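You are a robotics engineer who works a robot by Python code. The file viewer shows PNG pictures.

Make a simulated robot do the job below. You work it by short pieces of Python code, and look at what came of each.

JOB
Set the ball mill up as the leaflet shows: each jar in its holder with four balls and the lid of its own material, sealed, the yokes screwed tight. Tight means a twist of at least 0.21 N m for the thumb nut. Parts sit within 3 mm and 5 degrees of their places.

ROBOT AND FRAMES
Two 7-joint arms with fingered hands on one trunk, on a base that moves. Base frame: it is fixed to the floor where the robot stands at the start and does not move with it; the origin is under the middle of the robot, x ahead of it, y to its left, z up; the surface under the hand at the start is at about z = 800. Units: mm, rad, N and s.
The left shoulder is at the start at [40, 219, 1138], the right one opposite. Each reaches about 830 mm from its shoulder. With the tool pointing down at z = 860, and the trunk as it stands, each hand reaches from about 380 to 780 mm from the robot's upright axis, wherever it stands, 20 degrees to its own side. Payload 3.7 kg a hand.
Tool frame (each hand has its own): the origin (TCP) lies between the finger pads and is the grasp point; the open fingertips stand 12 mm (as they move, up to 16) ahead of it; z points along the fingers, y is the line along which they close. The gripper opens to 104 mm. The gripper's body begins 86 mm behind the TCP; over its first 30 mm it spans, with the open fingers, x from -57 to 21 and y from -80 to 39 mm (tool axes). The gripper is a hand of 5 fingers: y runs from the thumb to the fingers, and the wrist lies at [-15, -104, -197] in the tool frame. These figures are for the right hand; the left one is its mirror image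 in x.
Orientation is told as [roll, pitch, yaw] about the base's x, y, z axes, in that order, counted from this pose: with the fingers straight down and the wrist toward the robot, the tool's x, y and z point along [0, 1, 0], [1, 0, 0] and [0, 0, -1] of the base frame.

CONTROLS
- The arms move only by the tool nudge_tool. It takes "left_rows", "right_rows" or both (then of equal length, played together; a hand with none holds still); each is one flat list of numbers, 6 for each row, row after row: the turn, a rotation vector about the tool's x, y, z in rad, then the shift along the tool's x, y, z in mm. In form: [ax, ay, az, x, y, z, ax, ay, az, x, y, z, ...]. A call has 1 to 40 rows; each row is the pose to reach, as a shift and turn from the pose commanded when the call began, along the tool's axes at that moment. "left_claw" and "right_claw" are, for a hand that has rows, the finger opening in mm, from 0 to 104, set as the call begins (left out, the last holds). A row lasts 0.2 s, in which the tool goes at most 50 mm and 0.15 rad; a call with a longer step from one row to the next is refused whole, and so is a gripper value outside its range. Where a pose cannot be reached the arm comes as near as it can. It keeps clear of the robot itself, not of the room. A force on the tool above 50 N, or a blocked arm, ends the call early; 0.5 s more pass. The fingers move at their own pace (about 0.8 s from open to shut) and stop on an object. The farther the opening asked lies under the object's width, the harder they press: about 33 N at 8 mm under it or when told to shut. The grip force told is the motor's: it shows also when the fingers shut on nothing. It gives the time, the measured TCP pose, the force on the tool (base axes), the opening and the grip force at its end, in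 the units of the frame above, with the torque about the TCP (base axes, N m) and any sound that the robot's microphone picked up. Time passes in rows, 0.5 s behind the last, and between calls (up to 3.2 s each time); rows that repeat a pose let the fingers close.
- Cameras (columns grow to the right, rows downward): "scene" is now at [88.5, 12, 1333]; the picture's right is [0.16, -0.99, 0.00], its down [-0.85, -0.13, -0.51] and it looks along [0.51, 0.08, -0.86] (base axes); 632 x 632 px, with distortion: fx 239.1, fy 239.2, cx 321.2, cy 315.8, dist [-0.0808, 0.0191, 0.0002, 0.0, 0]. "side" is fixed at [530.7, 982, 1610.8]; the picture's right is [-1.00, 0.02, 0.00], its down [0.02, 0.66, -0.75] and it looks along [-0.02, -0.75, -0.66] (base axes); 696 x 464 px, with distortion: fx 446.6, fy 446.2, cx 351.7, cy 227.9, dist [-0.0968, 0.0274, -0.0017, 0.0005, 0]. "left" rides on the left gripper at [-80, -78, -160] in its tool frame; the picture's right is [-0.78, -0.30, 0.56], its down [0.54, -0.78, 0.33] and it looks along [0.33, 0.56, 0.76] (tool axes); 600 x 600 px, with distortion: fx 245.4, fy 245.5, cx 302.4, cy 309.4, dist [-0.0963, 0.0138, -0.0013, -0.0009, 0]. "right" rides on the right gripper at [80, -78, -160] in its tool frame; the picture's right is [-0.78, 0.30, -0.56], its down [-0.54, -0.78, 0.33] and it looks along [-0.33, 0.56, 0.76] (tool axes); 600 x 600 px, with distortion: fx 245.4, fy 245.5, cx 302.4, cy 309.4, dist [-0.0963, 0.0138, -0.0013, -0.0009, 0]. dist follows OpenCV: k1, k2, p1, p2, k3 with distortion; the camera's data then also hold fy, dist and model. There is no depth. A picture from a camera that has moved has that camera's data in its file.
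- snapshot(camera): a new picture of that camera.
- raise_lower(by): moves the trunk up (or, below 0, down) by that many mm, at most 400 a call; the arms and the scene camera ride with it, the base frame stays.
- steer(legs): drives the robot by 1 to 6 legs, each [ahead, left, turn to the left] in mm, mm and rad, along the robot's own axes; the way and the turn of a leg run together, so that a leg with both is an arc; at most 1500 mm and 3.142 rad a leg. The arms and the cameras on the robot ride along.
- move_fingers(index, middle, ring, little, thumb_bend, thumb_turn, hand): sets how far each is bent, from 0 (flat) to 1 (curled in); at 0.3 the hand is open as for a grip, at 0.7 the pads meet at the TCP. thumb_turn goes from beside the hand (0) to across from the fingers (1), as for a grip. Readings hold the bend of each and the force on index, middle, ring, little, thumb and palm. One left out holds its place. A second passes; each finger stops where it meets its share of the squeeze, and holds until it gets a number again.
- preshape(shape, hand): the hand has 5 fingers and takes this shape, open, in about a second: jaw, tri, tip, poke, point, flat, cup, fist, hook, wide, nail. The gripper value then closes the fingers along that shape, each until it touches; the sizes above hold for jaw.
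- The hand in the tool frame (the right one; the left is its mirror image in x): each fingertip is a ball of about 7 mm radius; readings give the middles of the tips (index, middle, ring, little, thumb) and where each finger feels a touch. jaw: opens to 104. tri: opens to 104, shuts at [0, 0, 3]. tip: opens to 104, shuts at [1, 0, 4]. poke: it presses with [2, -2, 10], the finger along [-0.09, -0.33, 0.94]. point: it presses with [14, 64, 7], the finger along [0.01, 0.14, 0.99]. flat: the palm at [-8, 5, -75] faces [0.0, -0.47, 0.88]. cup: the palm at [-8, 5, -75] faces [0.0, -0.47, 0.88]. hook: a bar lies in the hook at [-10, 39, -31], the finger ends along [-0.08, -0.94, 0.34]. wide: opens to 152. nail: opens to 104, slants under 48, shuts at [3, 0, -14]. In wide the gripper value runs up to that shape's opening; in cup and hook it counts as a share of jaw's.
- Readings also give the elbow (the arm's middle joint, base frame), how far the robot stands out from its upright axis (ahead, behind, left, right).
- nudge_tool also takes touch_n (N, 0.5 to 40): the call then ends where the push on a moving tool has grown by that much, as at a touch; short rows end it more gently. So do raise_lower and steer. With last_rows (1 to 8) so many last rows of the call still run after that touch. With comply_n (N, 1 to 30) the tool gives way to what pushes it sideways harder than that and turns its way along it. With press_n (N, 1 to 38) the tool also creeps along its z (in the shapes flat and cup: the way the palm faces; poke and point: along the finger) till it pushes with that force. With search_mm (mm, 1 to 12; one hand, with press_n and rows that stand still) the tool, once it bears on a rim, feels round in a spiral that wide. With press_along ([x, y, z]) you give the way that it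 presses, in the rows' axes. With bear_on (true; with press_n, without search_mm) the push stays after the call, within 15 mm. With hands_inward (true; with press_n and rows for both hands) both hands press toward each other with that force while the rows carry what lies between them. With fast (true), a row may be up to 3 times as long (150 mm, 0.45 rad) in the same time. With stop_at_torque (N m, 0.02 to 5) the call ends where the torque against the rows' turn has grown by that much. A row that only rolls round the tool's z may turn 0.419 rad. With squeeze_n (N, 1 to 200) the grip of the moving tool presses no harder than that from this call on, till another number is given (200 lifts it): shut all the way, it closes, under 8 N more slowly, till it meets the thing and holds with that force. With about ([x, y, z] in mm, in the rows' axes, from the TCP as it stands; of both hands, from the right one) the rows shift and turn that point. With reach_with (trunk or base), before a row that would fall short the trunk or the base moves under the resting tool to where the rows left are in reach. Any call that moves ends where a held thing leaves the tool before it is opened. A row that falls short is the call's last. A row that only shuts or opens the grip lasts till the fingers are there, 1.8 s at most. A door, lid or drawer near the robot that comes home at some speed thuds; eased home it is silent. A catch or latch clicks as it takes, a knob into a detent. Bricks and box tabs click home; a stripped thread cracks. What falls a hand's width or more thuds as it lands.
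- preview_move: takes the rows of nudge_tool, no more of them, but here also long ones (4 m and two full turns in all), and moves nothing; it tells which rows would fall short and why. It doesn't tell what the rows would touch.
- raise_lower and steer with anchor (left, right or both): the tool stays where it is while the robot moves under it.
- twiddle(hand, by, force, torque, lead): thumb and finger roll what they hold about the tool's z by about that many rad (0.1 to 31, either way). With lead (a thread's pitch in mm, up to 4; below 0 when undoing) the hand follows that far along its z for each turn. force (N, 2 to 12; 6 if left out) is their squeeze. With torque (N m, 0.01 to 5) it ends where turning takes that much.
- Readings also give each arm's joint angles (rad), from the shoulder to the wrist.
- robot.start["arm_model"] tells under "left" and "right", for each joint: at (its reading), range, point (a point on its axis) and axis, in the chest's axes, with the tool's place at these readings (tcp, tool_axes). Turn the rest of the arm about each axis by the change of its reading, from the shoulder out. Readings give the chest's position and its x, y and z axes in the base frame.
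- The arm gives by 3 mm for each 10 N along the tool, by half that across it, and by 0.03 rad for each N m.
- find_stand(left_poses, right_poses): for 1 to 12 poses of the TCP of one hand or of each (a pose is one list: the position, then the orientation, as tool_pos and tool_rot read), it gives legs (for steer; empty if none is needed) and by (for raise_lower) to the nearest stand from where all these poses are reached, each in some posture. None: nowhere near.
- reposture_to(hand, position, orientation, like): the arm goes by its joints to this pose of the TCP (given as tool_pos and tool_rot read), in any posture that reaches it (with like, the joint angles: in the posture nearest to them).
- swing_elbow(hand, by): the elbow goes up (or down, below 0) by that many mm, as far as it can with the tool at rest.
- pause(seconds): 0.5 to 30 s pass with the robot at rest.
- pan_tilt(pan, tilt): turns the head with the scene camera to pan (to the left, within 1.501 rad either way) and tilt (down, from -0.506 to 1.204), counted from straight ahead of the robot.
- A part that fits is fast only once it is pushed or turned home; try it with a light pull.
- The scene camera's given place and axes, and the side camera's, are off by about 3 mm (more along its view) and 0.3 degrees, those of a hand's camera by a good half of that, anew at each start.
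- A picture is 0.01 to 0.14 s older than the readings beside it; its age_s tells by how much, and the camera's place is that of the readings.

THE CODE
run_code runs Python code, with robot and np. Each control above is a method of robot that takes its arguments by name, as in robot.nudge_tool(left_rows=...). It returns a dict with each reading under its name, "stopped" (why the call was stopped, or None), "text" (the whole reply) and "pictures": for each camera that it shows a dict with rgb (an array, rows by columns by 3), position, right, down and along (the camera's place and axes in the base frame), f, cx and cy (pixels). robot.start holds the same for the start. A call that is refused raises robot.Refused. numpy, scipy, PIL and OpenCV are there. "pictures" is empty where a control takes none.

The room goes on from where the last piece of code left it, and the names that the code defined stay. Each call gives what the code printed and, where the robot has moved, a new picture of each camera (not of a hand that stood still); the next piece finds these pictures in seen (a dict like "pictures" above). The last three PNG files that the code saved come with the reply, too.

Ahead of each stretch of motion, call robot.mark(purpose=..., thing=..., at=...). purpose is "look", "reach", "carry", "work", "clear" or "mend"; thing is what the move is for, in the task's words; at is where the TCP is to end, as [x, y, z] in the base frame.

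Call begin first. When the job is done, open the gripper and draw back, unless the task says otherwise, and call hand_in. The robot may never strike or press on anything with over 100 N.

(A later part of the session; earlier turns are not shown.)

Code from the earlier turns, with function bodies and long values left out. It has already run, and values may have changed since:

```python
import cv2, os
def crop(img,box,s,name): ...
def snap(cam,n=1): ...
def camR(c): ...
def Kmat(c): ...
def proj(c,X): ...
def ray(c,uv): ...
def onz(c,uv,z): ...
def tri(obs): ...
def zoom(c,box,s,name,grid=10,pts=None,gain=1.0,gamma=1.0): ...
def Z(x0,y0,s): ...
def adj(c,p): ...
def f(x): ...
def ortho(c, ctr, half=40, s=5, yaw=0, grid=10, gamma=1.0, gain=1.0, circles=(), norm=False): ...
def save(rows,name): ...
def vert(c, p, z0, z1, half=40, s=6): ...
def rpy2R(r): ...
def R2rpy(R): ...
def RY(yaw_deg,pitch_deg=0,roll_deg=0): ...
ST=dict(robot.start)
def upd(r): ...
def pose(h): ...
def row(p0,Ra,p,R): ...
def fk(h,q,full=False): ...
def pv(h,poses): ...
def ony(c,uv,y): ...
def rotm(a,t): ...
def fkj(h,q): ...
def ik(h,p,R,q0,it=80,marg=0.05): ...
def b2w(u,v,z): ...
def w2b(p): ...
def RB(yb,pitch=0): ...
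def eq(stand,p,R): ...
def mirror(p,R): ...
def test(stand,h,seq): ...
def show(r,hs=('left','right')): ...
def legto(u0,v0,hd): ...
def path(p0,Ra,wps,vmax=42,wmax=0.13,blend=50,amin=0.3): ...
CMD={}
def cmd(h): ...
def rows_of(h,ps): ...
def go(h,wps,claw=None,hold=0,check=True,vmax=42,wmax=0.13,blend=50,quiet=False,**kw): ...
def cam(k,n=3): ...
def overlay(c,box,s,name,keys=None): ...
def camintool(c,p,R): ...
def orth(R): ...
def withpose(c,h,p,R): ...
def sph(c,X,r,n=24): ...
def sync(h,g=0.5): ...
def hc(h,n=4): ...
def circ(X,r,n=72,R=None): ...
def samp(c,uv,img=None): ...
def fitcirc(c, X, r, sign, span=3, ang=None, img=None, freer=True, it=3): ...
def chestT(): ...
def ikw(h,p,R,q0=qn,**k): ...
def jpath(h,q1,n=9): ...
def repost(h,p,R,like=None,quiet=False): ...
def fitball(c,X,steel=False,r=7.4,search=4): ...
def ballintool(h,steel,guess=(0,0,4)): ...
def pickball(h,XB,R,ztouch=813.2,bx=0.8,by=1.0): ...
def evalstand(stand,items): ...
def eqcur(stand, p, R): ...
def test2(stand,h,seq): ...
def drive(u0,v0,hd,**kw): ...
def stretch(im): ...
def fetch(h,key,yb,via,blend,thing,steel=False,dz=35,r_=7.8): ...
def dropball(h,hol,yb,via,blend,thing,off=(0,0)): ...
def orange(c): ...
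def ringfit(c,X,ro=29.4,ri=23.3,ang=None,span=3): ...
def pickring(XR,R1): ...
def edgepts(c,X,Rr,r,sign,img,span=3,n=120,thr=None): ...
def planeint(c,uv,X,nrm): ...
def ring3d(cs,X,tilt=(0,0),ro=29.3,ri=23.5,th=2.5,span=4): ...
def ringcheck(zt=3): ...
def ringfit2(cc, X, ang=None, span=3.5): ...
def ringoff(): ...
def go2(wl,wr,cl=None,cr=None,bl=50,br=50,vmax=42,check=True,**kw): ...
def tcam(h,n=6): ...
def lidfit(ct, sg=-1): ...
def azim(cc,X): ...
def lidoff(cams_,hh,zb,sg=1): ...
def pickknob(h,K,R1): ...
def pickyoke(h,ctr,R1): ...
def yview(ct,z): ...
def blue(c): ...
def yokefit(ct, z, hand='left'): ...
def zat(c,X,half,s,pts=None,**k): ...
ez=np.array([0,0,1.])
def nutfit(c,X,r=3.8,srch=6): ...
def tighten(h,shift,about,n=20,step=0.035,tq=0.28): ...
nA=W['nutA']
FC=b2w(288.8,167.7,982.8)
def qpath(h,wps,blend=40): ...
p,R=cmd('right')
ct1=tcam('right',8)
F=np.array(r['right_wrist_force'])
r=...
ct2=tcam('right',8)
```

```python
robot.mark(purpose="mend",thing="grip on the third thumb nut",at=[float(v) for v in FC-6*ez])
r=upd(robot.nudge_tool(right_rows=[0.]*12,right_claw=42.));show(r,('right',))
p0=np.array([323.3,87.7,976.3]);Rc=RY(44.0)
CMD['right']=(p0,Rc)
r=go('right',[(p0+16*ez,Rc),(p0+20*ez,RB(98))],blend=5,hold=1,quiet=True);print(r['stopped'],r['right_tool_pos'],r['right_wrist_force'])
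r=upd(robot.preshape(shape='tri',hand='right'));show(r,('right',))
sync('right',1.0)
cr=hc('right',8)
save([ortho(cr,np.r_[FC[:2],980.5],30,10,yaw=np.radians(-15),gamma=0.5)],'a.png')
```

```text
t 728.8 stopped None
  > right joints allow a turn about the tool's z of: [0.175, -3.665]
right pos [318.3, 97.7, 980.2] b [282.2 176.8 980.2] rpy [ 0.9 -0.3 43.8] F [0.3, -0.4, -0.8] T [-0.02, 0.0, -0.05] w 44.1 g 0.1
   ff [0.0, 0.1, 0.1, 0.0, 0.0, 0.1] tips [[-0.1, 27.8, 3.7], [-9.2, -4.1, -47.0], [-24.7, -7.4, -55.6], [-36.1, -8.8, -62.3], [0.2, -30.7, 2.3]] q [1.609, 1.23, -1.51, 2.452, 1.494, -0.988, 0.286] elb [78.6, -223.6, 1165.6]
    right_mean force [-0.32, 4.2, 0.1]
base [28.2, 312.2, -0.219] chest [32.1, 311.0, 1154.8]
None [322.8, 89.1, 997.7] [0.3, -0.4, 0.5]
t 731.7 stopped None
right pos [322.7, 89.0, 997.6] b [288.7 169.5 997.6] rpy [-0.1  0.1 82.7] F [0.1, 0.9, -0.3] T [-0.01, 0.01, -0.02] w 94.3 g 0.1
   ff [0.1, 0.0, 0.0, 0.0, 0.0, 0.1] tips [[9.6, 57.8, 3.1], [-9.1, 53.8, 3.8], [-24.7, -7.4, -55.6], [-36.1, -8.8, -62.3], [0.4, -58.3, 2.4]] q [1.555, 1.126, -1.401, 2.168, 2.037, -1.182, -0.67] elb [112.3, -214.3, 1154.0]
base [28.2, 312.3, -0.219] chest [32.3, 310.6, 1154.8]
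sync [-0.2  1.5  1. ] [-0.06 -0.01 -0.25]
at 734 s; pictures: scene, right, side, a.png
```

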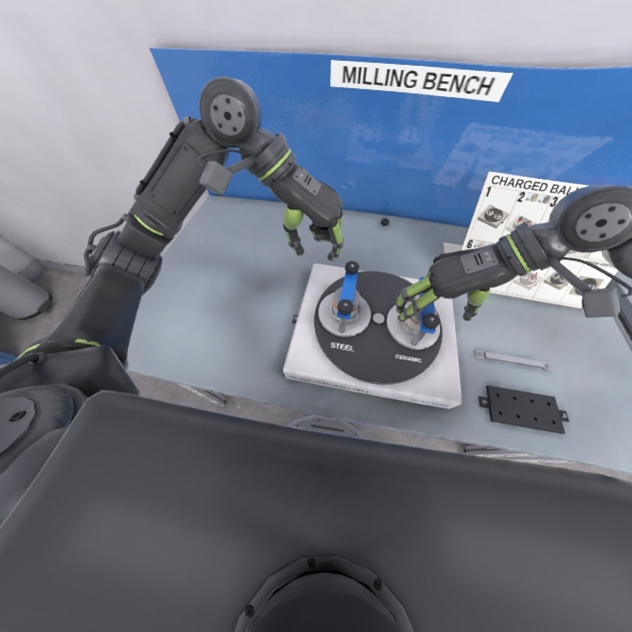

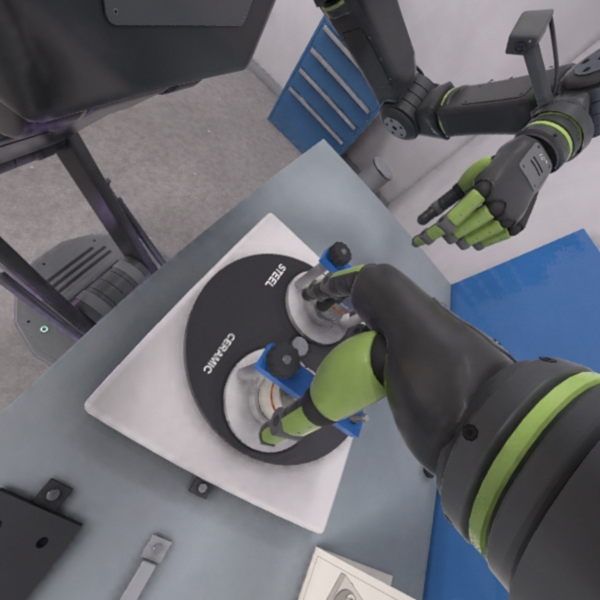

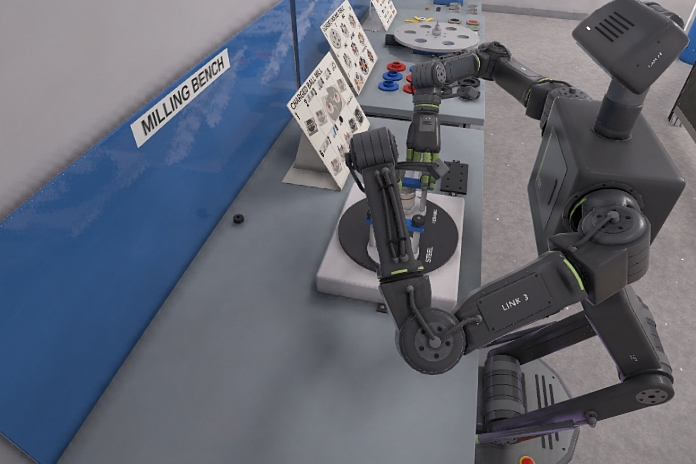

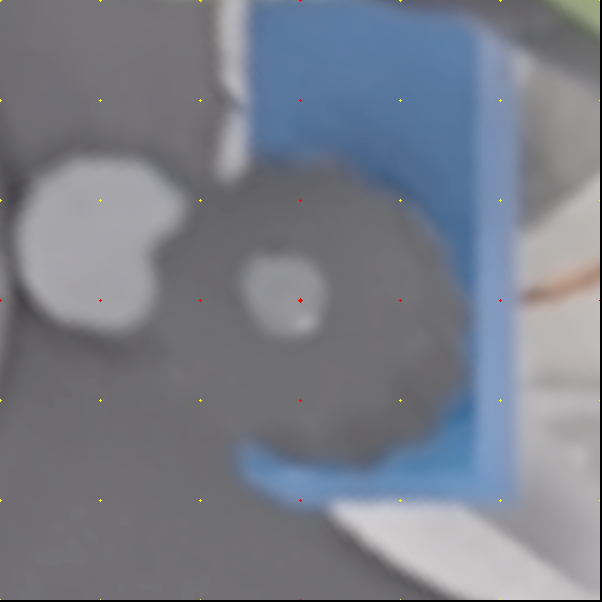

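```python
R1=cmd('right')[1]
pt=b2w(288.8,168.3,976.6)
r=go('right',[(pt,R1)],vmax=6,claw=38,hold=1,quiet=True);print(r['right_tool_pos'],pt,r['right_fingertips'])
sync('right')
ct1=tcam('right',8)
save([ortho(c,[0,0,981.5-cmd('right')[0][2]],30,10,yaw=np.pi/2,gamma=0.5) for c in (ct1,)],'a.png')
```

```text
[321.5, 87.1, 977.0] [322.51862392  87.81837634 976.6       ] [[9.2, 25.9, 3.4], [-9.2, 26.3, 2.4], [-25.3, -7.1, -54.8], [-37.5, -7.7, -61.2], [0.4, -26.0, 2.7]]
sync [-1.6 -0.5  0.1] [-0.06  0.   -0.  ]
at 738 s; pictures: scene, right, side, a.png
```

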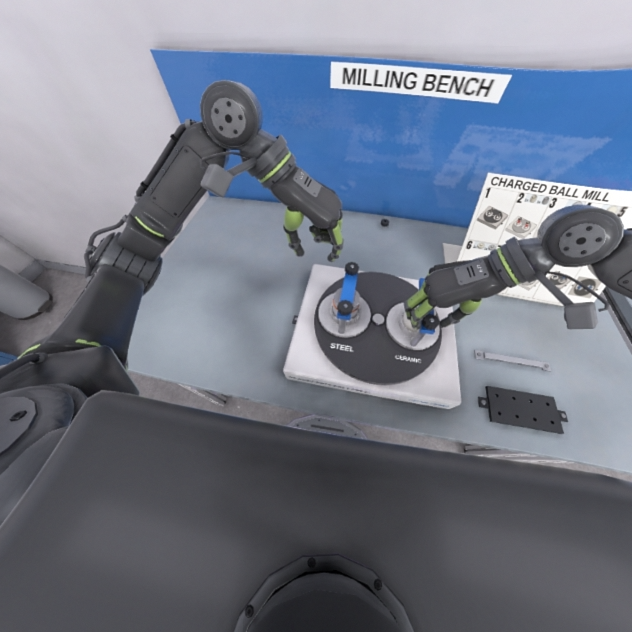

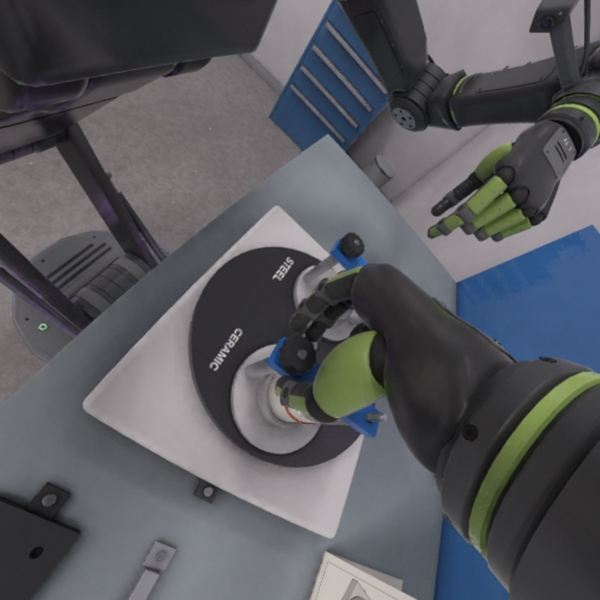

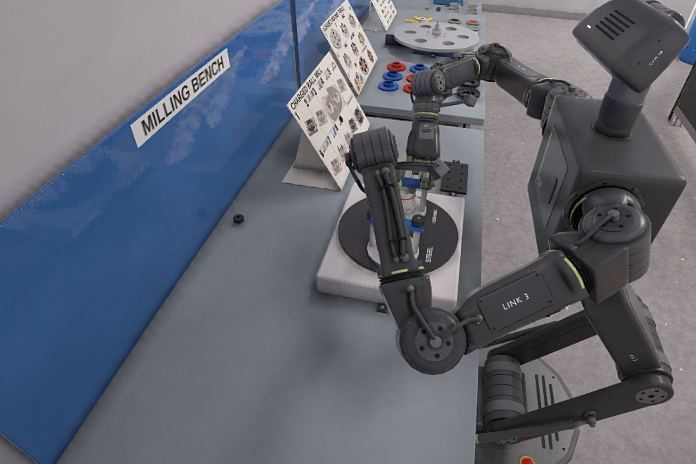

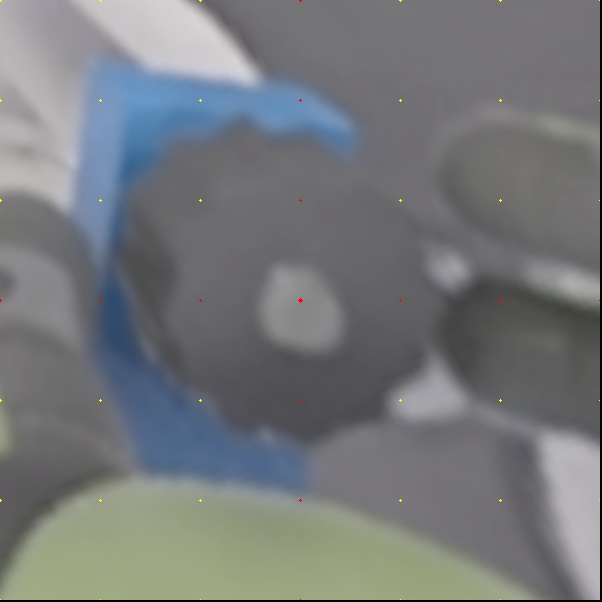

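```python
robot.mark(purpose="work",thing="thumb nut on the ceramic jar's front stud",at=[float(v) for v in FC-6*ez])
p,R=cmd('right')
r=go('right',[(p,R)],claw=10,hold=4,squeeze_n=26)
ct1=tcam('right',8)
F=np.array(r['right_wrist_force'])
if np.hypot(*F[:2])<6:
    r=tighten('right',[0,0,0],[-0.3,0,0],n=18,step=0.03,tq=0.27)
sync('right')
ct2=tcam('right',8)
save([ortho(c,[0,0,4.5],30,10,yaw=np.pi/2,gamma=0.5) for c in (ct1,ct2)],'a.png')
```

```text
t 739.9 stopped None
  > right joints allow a turn about the tool's z of: [0.873, -2.967]
right pos [321.0, 86.7, 976.8] b [287.6 166.8 976.8] rpy [-0.1  0.1 82.8] F [-1.6, -0.9, 0.2] T [0.03, 0.0, 0.08] w 18.9 g 25.6
   ff [9.5, 12.4, 0.0, 0.0, 20.8, 0.1] tips [[9.1, 15.9, 4.1], [-8.7, 17.4, 4.1], [-25.3, -5.5, -65.2], [-36.9, -5.9, -69.8], [0.6, -17.5, 2.7]] q [1.515, 1.14, -1.44, 2.178, 1.995, -1.134, -0.702] elb [108.6, -216.5, 1152.8]
    right_mean force [-0.43, -0.65, 0.07]
    right_touch [[6.0, 13.5, 5.0], [-7.7, 14.5, 3.0], None, None, [0.0, -13.2, 2.7]]
base [28.2, 312.3, -0.219] chest [33.5, 310.4, 1156.5]
t 743.6 stopped stopped in row 13 (right hand): the torque grew by the amount asked; the commanded pose is now the measured one
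  > right joints allow a turn about the tool's z of: [0.524, -3.316]
  > stopped in row 13 (right hand): the torque grew by the amount asked; the commanded pose is now the measured one
right pos [319.1, 88.1, 975.1] b [285.4 167.7 975.1] rpy [ 0.1 -0.2 66.3] F [-1.5, -0.7, -0.5] T [0.02, 0.0, 0.31] w 17.7 g 25.4
   ff [24.0, 19.7, 0.0, 0.2, 26.9, 0.0] tips [[9.1, 15.1, 2.7], [-8.7, 17.4, 4.1], [-25.3, -3.8, -66.3], [-37.0, -4.7, -70.5], [-3.6, -17.0, 2.5]] q [1.522, 1.213, -1.447, 2.293, 1.817, -1.023, -0.347] elb [84.8, -221.9, 1154.8]
    right_touch [[6.4, 12.7, 2.6], [-7.4, 13.2, 4.3], None, None, [-3.2, -13.6, 2.8]]
base [28.3, 312.3, -0.219] chest [33.6, 310.2, 1156.5]
at 744 s; pictures: scene, right, side, a.png
```

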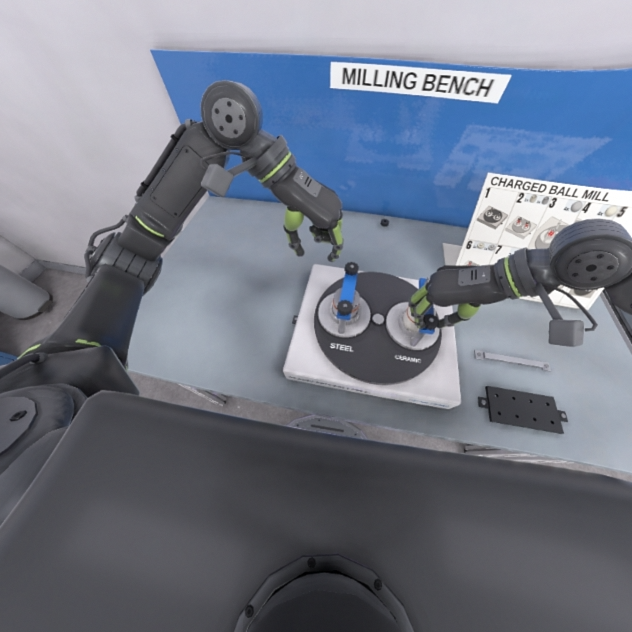

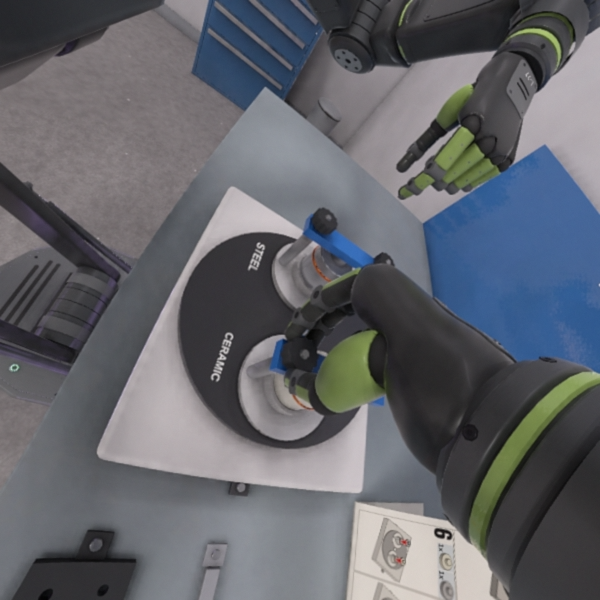

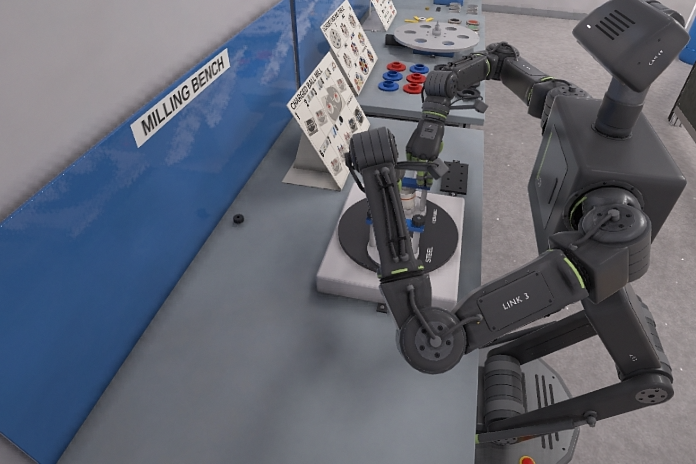

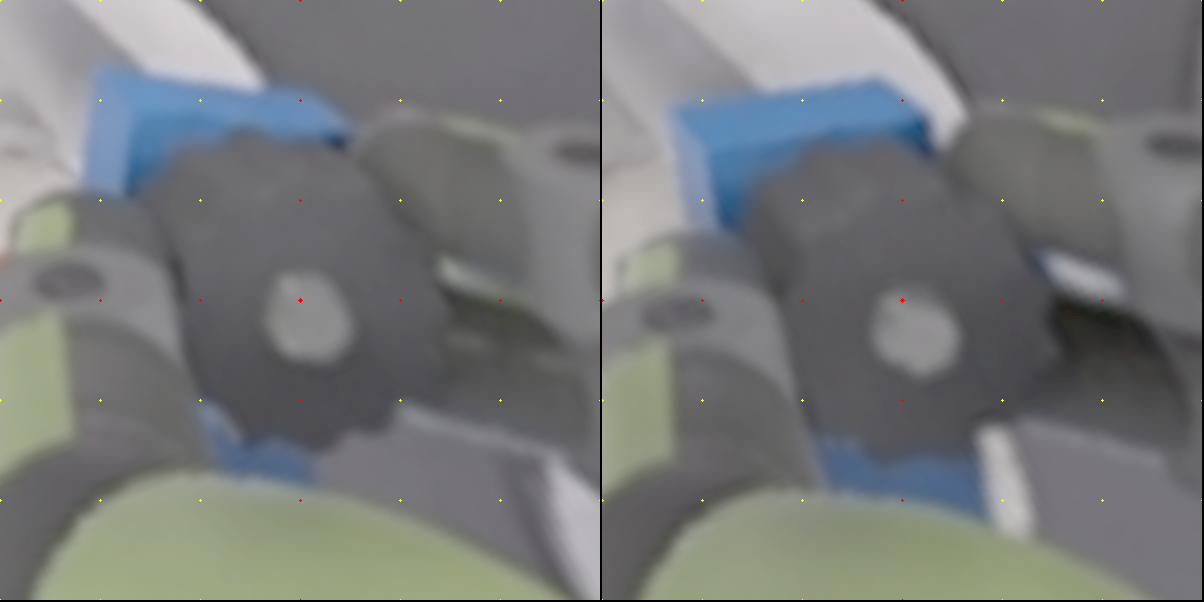

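```python
for st in [(50,330,5,0),(55,330,10,0),(40,330,15,0),(20,330,25,0),(60,360,5,0),(40,380,10,0),(30,400,15,0)]:
    evalstand(st,[('right','nutA',(782,244,814),0),('right','nutA',(782,244,814),-15),('right','BC',(389,168,976),100),('right','BC',(389,168,976),70),('right','mid',(450,168,1030),45)])
cs=cam('scene',6);cd=cam('side',6);cl=hc('left',6);cr=hc('right',6)
save([ortho(c,b2w(800,244,801),100,3,yaw=np.radians(-15)) for c in (cs,cd)],'a.png')
# wall lean: points on vertical plane u=836
pts=np.array([b2w(836,v,z) for v in np.arange(-100,900,25) for z in (801,)]+[b2w(836,v,z) for v in np.arange(-100,900,25) for z in (900,1000,1100)])
zoom(cs,(130,20,632,260),2,'b.png',grid=0,pts=proj(cs,pts))
zoom(cd,(0,0,420,464),2,'c.png',grid=0,pts=proj(cd,pts))
```

```text
(50, 330, 5, 0) nutA@0: j2 0.14 j4 0.58 | nutA@-15: j2 0.06 j4 0.49 | BC@100: j2 1.19 j4 2.18 | BC@70: j2 1.33 j4 2.38 | mid@45: j2 1.19 j4 2.28
(55, 330, 10, 0) nutA@0: j2 0.35 j4 0.85 | nutA@-15: j2 0.28 j4 0.80 | BC@100: j2 1.37 j4 2.26 | BC@70: j2 1.52 j4 2.45 | mid@45: j2 1.35 j4 2.36
(40, 330, 15, 0) nutA@0: j2 0.46 j4 0.89 | nutA@-15: j2 0.39 j4 0.84 | BC@100: j2 1.51 j4 2.27 | BC@70: j2 1.68 j4 2.46 | mid@45: j2 1.49 j4 2.36
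(20, 330, 25, 0) nutA@0: j2 0.71 j4 1.02 | nutA@-15: j2 0.65 j4 0.99 | BC@100: j2 1.84 j4 2.30 | BC@70: j2 1.98 j4 2.46 ERR4 | mid@45: j2 1.84 j4 2.39
(60, 360, 5, 0) nutA@0: j2 0.27 j4 0.76 | nutA@-15: j2 0.20 j4 0.72 | BC@100: j2 1.31 j4 2.19 | BC@70: j2 1.48 j4 2.38 | mid@45: j2 1.31 j4 2.29
(40, 380, 10, 0) nutA@0: j2 0.40 j4 0.78 | nutA@-15: j2 0.34 j4 0.75 | BC@100: j2 1.49 j4 2.16 | BC@70: j2 1.68 j4 2.35 | mid@45: j2 1.50 j4 2.26
(30, 400, 15, 0) nutA@0: j2 0.57 j4 0.88 | nutA@-15: j2 0.52 j4 0.86 | BC@100: j2 1.71 j4 2.15 | BC@70: j2 1.90 j4 2.33 | mid@45: j2 1.74 j4 2.26
at 744 s; pictures: a.png, b.png, c.png
```

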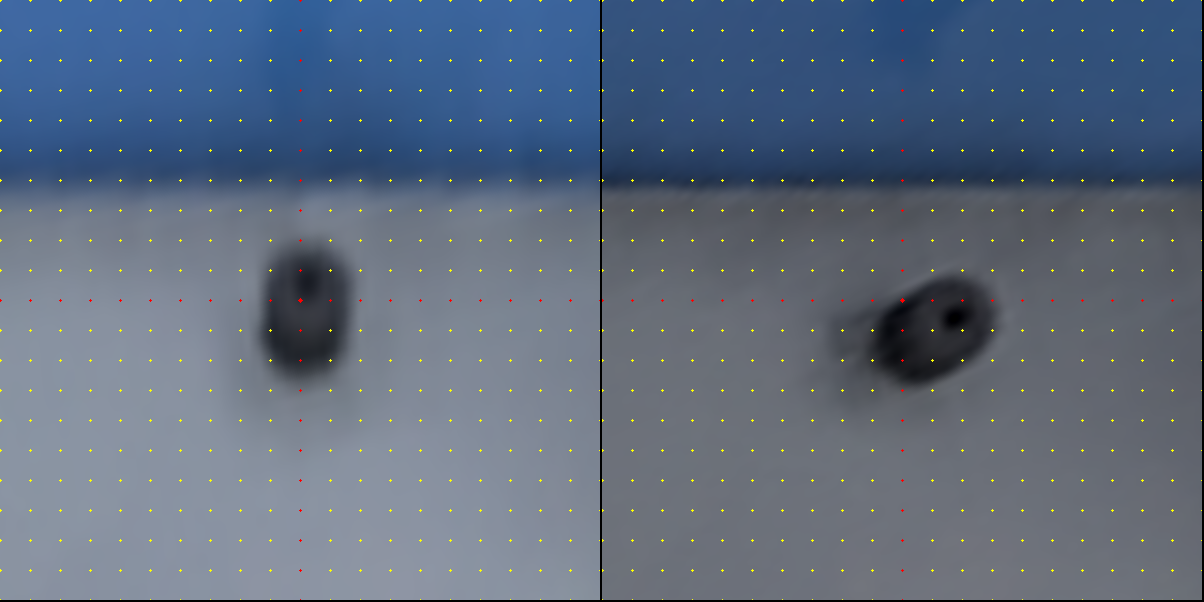

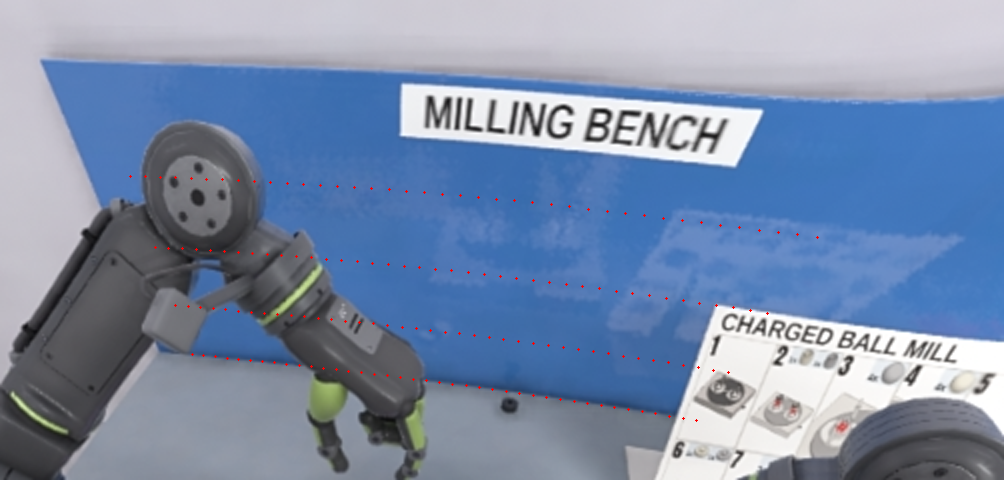

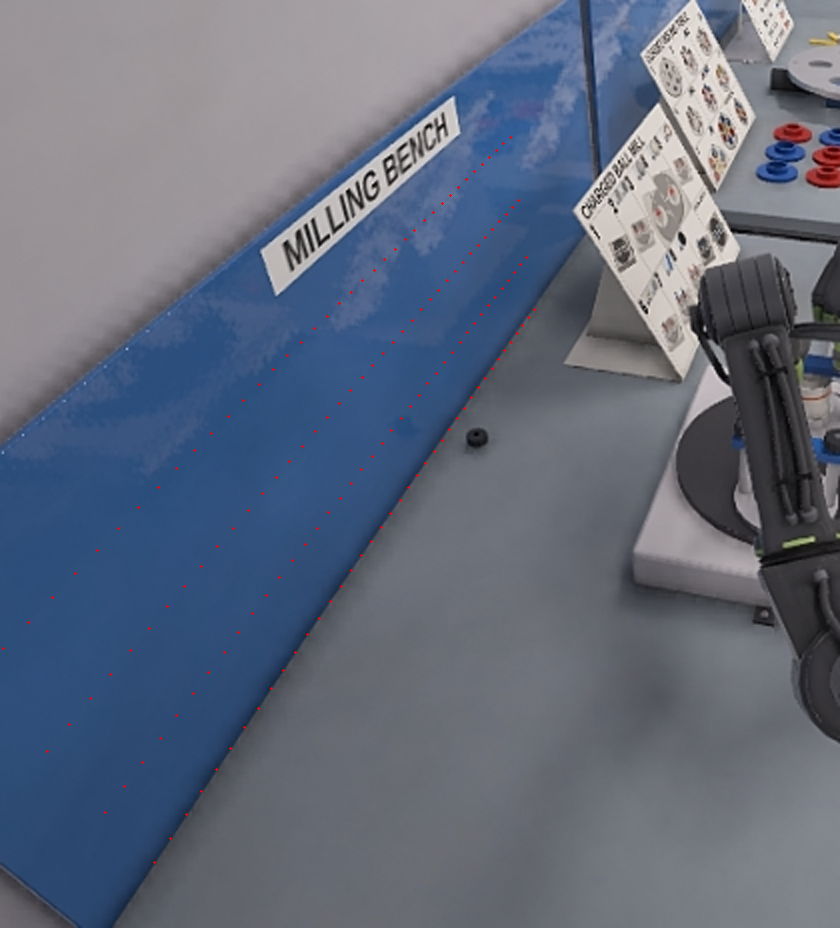

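```python
CMD.pop('left',None);sync('left')
pl,Rl=cmd('left')
def planeview(c,p,R,x=0,y0=-70,y1=80,z0=-150,z1=25,s=4):
    ys=y0+(np.arange(int((y1-y0)*s))+.5)/s;zs=z0+(np.arange(int((z1-z0)*s))+.5)/s
    Y,Z=np.meshgrid(ys,zs);X=p+np.stack([0*Y+x,Y,Z],-1)@R.T
    uv=proj(c,X.reshape(-1,3)).reshape(*Y.shape,2).astype(np.float32)
    im=np.ascontiguousarray(cv2.remap(c['rgb'],uv[...,0],uv[...,1],cv2.INTER_CUBIC))
    for y in range(-60,81,10):
        for z in range(-140,21,10): cv2.circle(im,(int((y-y0)*s),int((z-z0)*s)),2 if y in(0,50) else 1,(255,0,0) if y in (0,50) or z==0 else (255,255,0),-1)
    return im
pr,Rr=cmd('right')
save([planeview(cs,pl,Rl,x=-8),planeview(cs,pr,Rr,x=8)],'a.png')
st=(55,335,8,0)
q=np.array(ST['right_joint angles'])
for pb,yb in [((401,223,1030),86),((500,228,1020),55),((600,235,990),25),((680,240,930),5),((740,244,880),-8),((782,244,815),-8)]:
    p,R=eqcur(st,b2w(*pb),RB(yb));q,e1,e2,pts=ikw('right',p,R,q)
    print(pb,q.round(2),round(e1,1),np.round(pts[3]))
print(test2(st,'right',[((401,223,1030),86),((600,235,990),25),((740,244,880),-8),((782,244,815),-8),((740,244,880),-8),((600,235,1000),25),((389,168,1030),105),((389,168,976),105),((389,168,976),80)]))
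```

```text
(401, 223, 1030) [ 1.52  1.2  -1.23  2.29  1.92 -1.18 -0.26] 0.0 [ 172. -509.    0.]
(500, 228, 1020) [ 1.48  1.08 -1.24  2.14  1.51 -1.18  0.25] 0.0 [ 204. -492.   -8.]
(600, 235, 990) [ 1.44  0.88 -1.3   1.9   1.12 -1.27  0.74] 0.0 [ 255. -452.  -23.]
(680, 240, 930) [ 1.34  0.67 -1.32  1.58  0.86 -1.29  0.98] 0.0 [ 294. -401.  -55.]
(740, 244, 880) [ 1.27  0.46 -1.29  1.21  0.71 -1.26  1.06] 0.0 [ 320. -344.  -82.]
(782, 244, 815) [ 1.19  0.28 -1.22  0.79  0.65 -1.03  0.91] 0.0 [ 329. -290. -108.]
every row is in reach
at 744 s; pictures: scene, side, a.png
```

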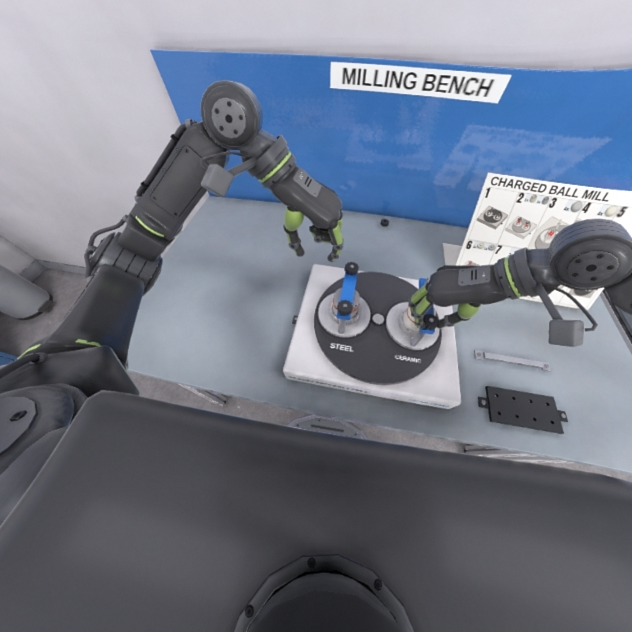

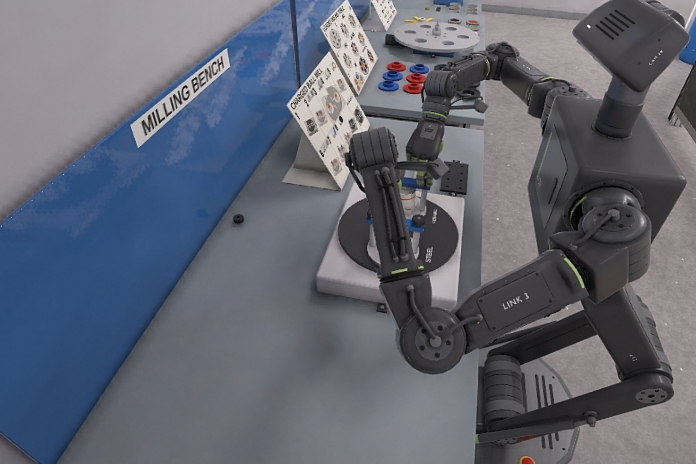

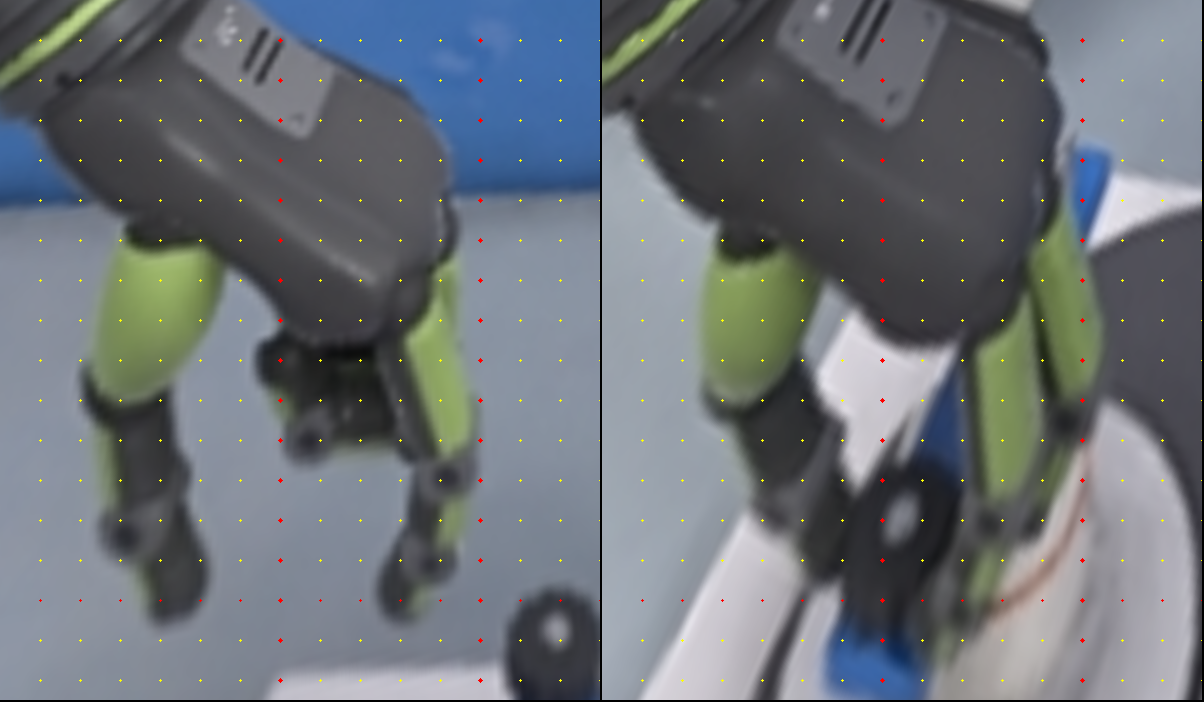

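```python
robot.mark(purpose="clear",thing="tightened thumb nut",at=[float(v) for v in b2w(287,168,1035)])
p,R=cmd('right')
r=go('right',[(p,R)],claw=40,hold=1,quiet=True);print(r['stopped'],r['right_tool_pos'],r['right_wrist_force'])
CMD.pop('right',None);sync('right');p,R=cmd('right')
r=go('right',[(p+60*ez,R)],quiet=True)
robot.mark(purpose="reach",thing="last thumb nut",at=[float(v) for v in np.r_[nA[:2],814]])
r=upd(robot.preshape(shape='tip',hand='right'))
r=drive(55,335,8)
```

```text
None [319.0, 88.3, 975.1] [-0.7, 0.1, -0.7]
t 749.3 stopped None
left pos [548.1, 327.4, 1045.1] b [ 444.7  458.1 1045.1] rpy [   0.2   -0.2 -101.8] F [-0.6, -0.1, -0.8] T [0.01, 0.0, 0.02] w 43.8 g 0.1
   ff [0.0, 0.0, 0.0, 0.1, 0.1, 0.0] tips [[-0.8, 28.2, 4.6], [8.5, -3.7, -46.7], [25.6, -6.9, -55.0], [35.5, -7.8, -62.0], [-0.5, -28.7, 3.0]] q [1.192, 0.565, -0.761, 1.883, 1.705, -1.635, -0.412] elb [488.1, 647.4, 1068.5]
right pos [452.4, 113.6, 1035.9] b [ 407.6  226.8 1035.9] rpy [ 0.2  0.1 71.2] F [0.2, 0.2, -0.7] T [0.02, -0.03, 0.0] w 103.6 g 0.1
   ff [0.0, 0.0, 0.0, 0.1, 0.0, 0.0] tips [[0.0, 57.8, 2.5], [-8.7, -4.8, -47.8], [-24.7, -6.8, -55.4], [-36.9, -8.1, -61.0], [-0.6, -59.0, 1.8]] q [1.634, 1.185, -1.339, 2.262, 1.951, -1.155, -0.286] elb [254.1, -215.0, 1169.8]
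base [144.4, 309.0, -0.128] chest [144.6, 308.3, 1157.5]
at 749 s; pictures: scene, right, left, side
```

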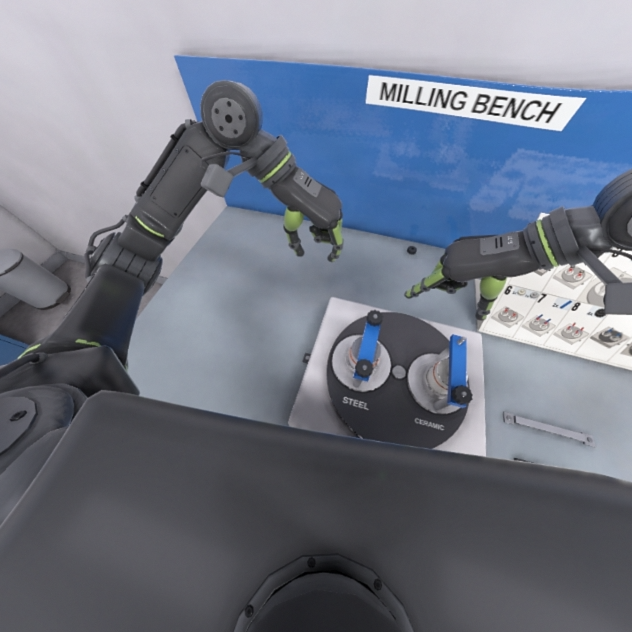

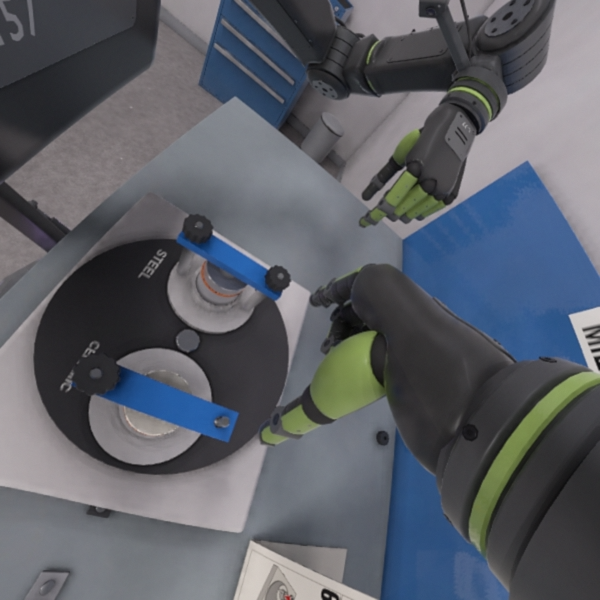

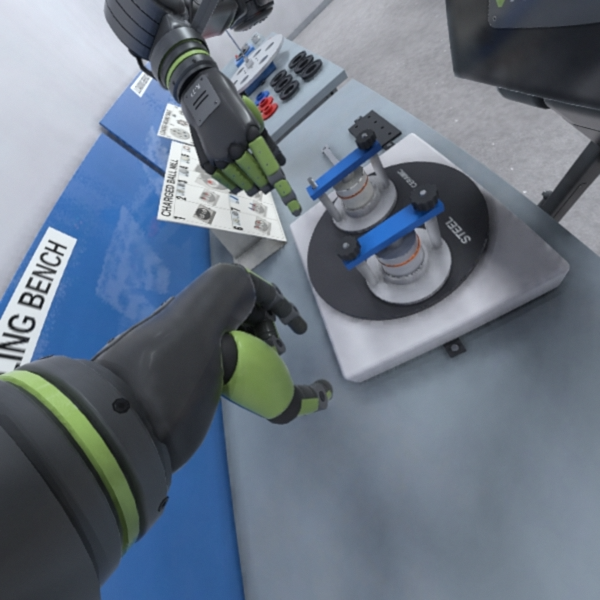

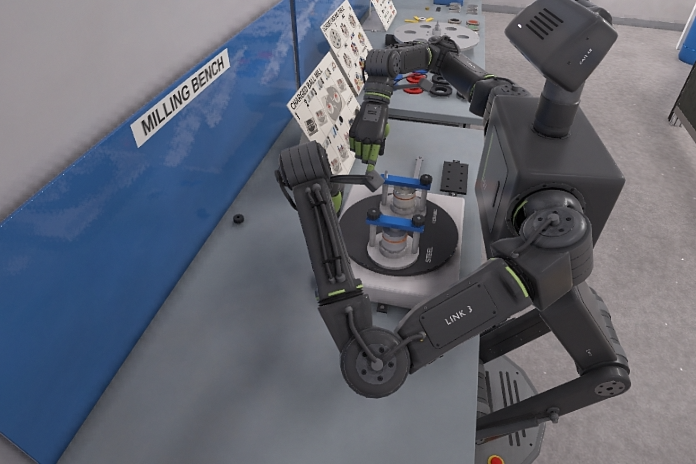

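```python
R1=RB(-10)
wA=[(b2w(580,238,1005),RB(30)),(b2w(720,244,910),RB(-5)),(b2w(768,244,846),R1)]
r=go('right',wA,claw=37,hold=2,blend=45,vmax=36)
sync('right',1.0)
print('elbow',w2b(np.array(r['right_elbow'])))
cr=hc('right',8);o=nutfit(cr,nA);print(o,w2b(o[0]))
cd=cam('side',4);cl=hc('left',4)
save([ortho(cr,nA,30,10,yaw=np.radians(-15),gamma=0.6),ortho(cr,b2w(800,300,801),75,4,yaw=np.radians(-15),gamma=0.8)],'a.png')
```

```text
t 753.2 stopped None
  > right joints allow a turn about the tool's z of: [0.698, -1.047]
right pos [805.2, 38.1, 848.7] b [767.9 245.2 848.7] rpy [ -0.3  -0.1 -24.8] F [0.3, 0.4, 0.3] T [0.0, 0.01, 0.05] w 33.6 g 0.1
   ff [0.0, 0.1, 0.0, 0.0, 0.0, 0.1] tips [[-0.4, 24.5, 4.0], [-8.7, -4.8, -47.8], [-24.7, -6.8, -55.4], [-35.8, -7.9, -61.4], [-0.2, -25.9, 2.3]] q [1.363, 0.374, -1.574, 0.967, 0.869, -1.047, 1.119] elb [436.4, -47.5, 1101.2]
    right_mean force [0.46, 0.09, -0.04]
base [144.3, 309.0, -0.128] chest [145.0, 308.7, 1160.7]
sync [0.  0.6 1.9] [-0.31  0.05  0.22]
elbow [ 433.82393523   67.06715453 1101.2       ]
(array([817.89609714,  32.83464565, 817.89224605]), 3.81, 0.09) [781.52873181 243.40291909 817.89224605]
at 753 s; pictures: scene, right, side, a.png
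```

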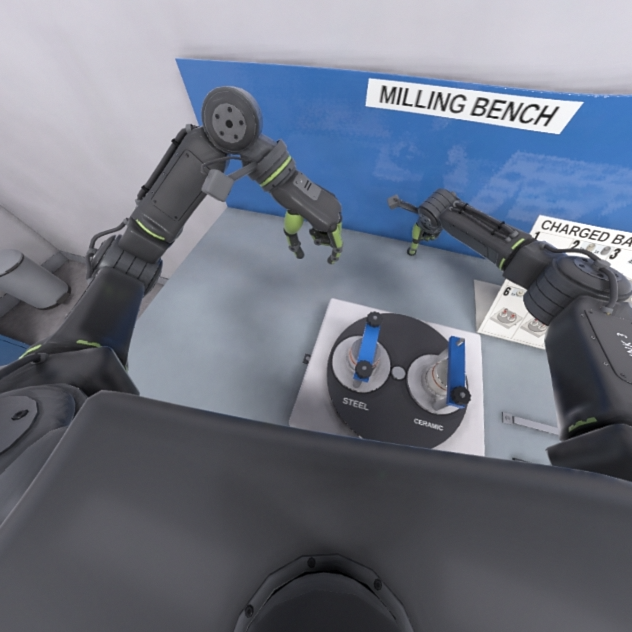

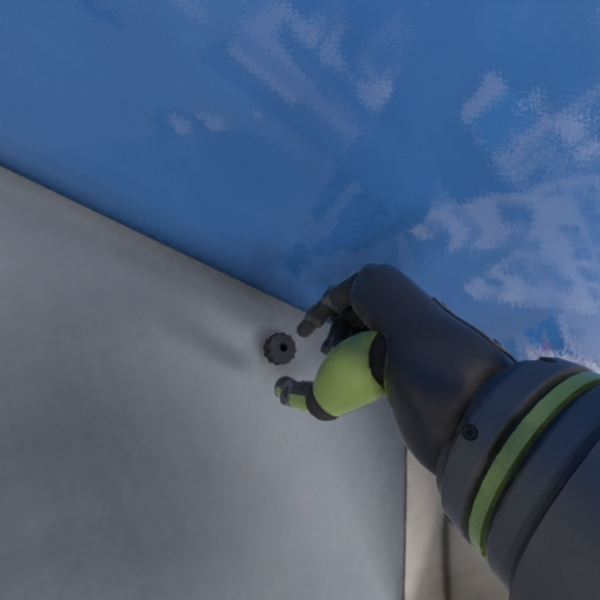

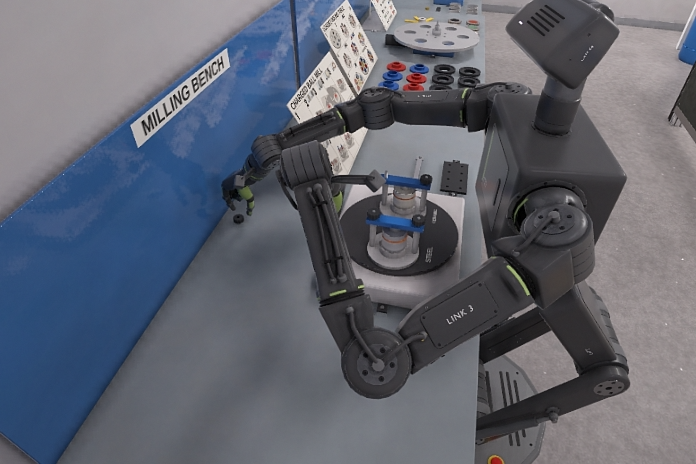

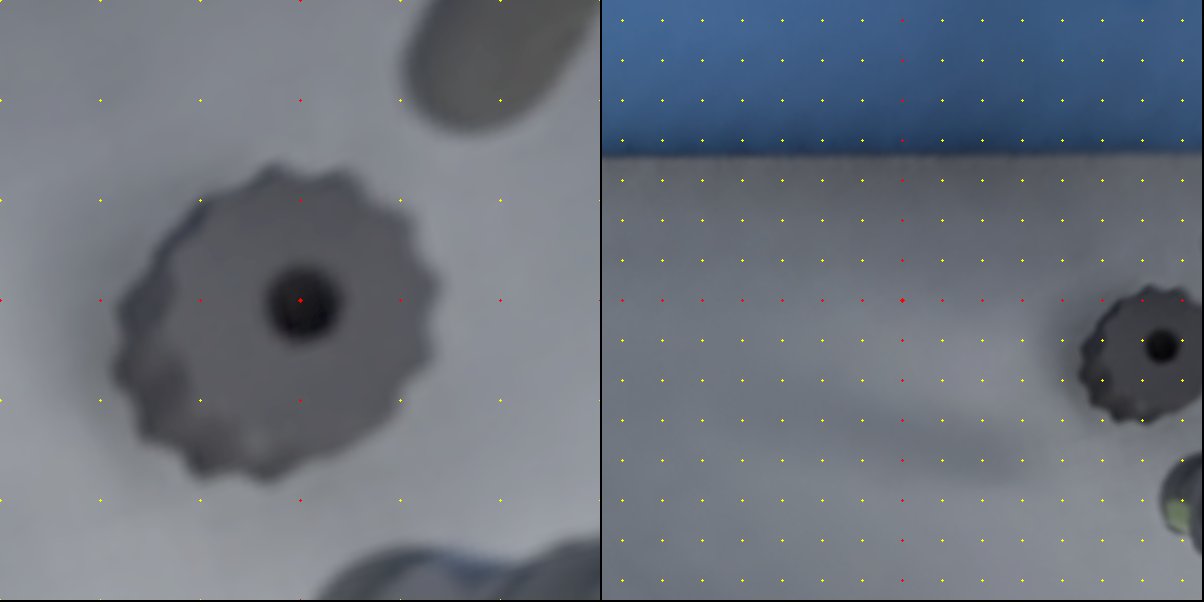

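```python
ctr=o[0]-R1@np.array([0,-0.3,0])
r=go('right',[(np.r_[ctr[:2],835],R1),(np.r_[ctr[:2],814.8],R1)],vmax=5,claw=38,hold=1,blend=3,touch_n=3)
sync('right')
ct=tcam('right',8);p,R=cmd('right');zt=817.8-p[2]
o=nutfit(ct,[0,0,zt]);print('tool y,x',o)
save([ortho(ct,[0,0,zt],35,10,yaw=np.pi/2,gamma=0.6)],'a.png')
```

```text
t 756.2 stopped None
  > right joints allow a turn about the tool's z of: [0.524, -0.698]
right pos [819.0, 31.1, 814.5] b [783.  242.  814.5] rpy [  0.2   0.3 -25.3] F [-0.6, -1.0, 0.4] T [0.0, -0.01, 0.01] w 35.2 g 0.1
   ff [0.0, 0.0, 0.0, 0.1, 0.0, 0.0] tips [[-0.4, 24.5, 4.0], [-8.7, -4.8, -47.8], [-24.7, -6.8, -55.4], [-35.8, -7.9, -61.4], [0.4, -27.0, 2.6]] q [1.307, 0.288, -1.557, 0.764, 0.876, -0.946, 1.051] elb [441.2, -21.6, 1080.9]
base [144.3, 309.0, -0.128] chest [145.1, 308.8, 1160.7]
sync [ 0.9 -1.5 -0.3] [ 0.29  0.17 -0.29]
tool y,x (array([-0.65765684, -0.75254691,  3.1614301 ]), 3.87, 0.09)
at 756 s; pictures: scene, right, side, a.png
```

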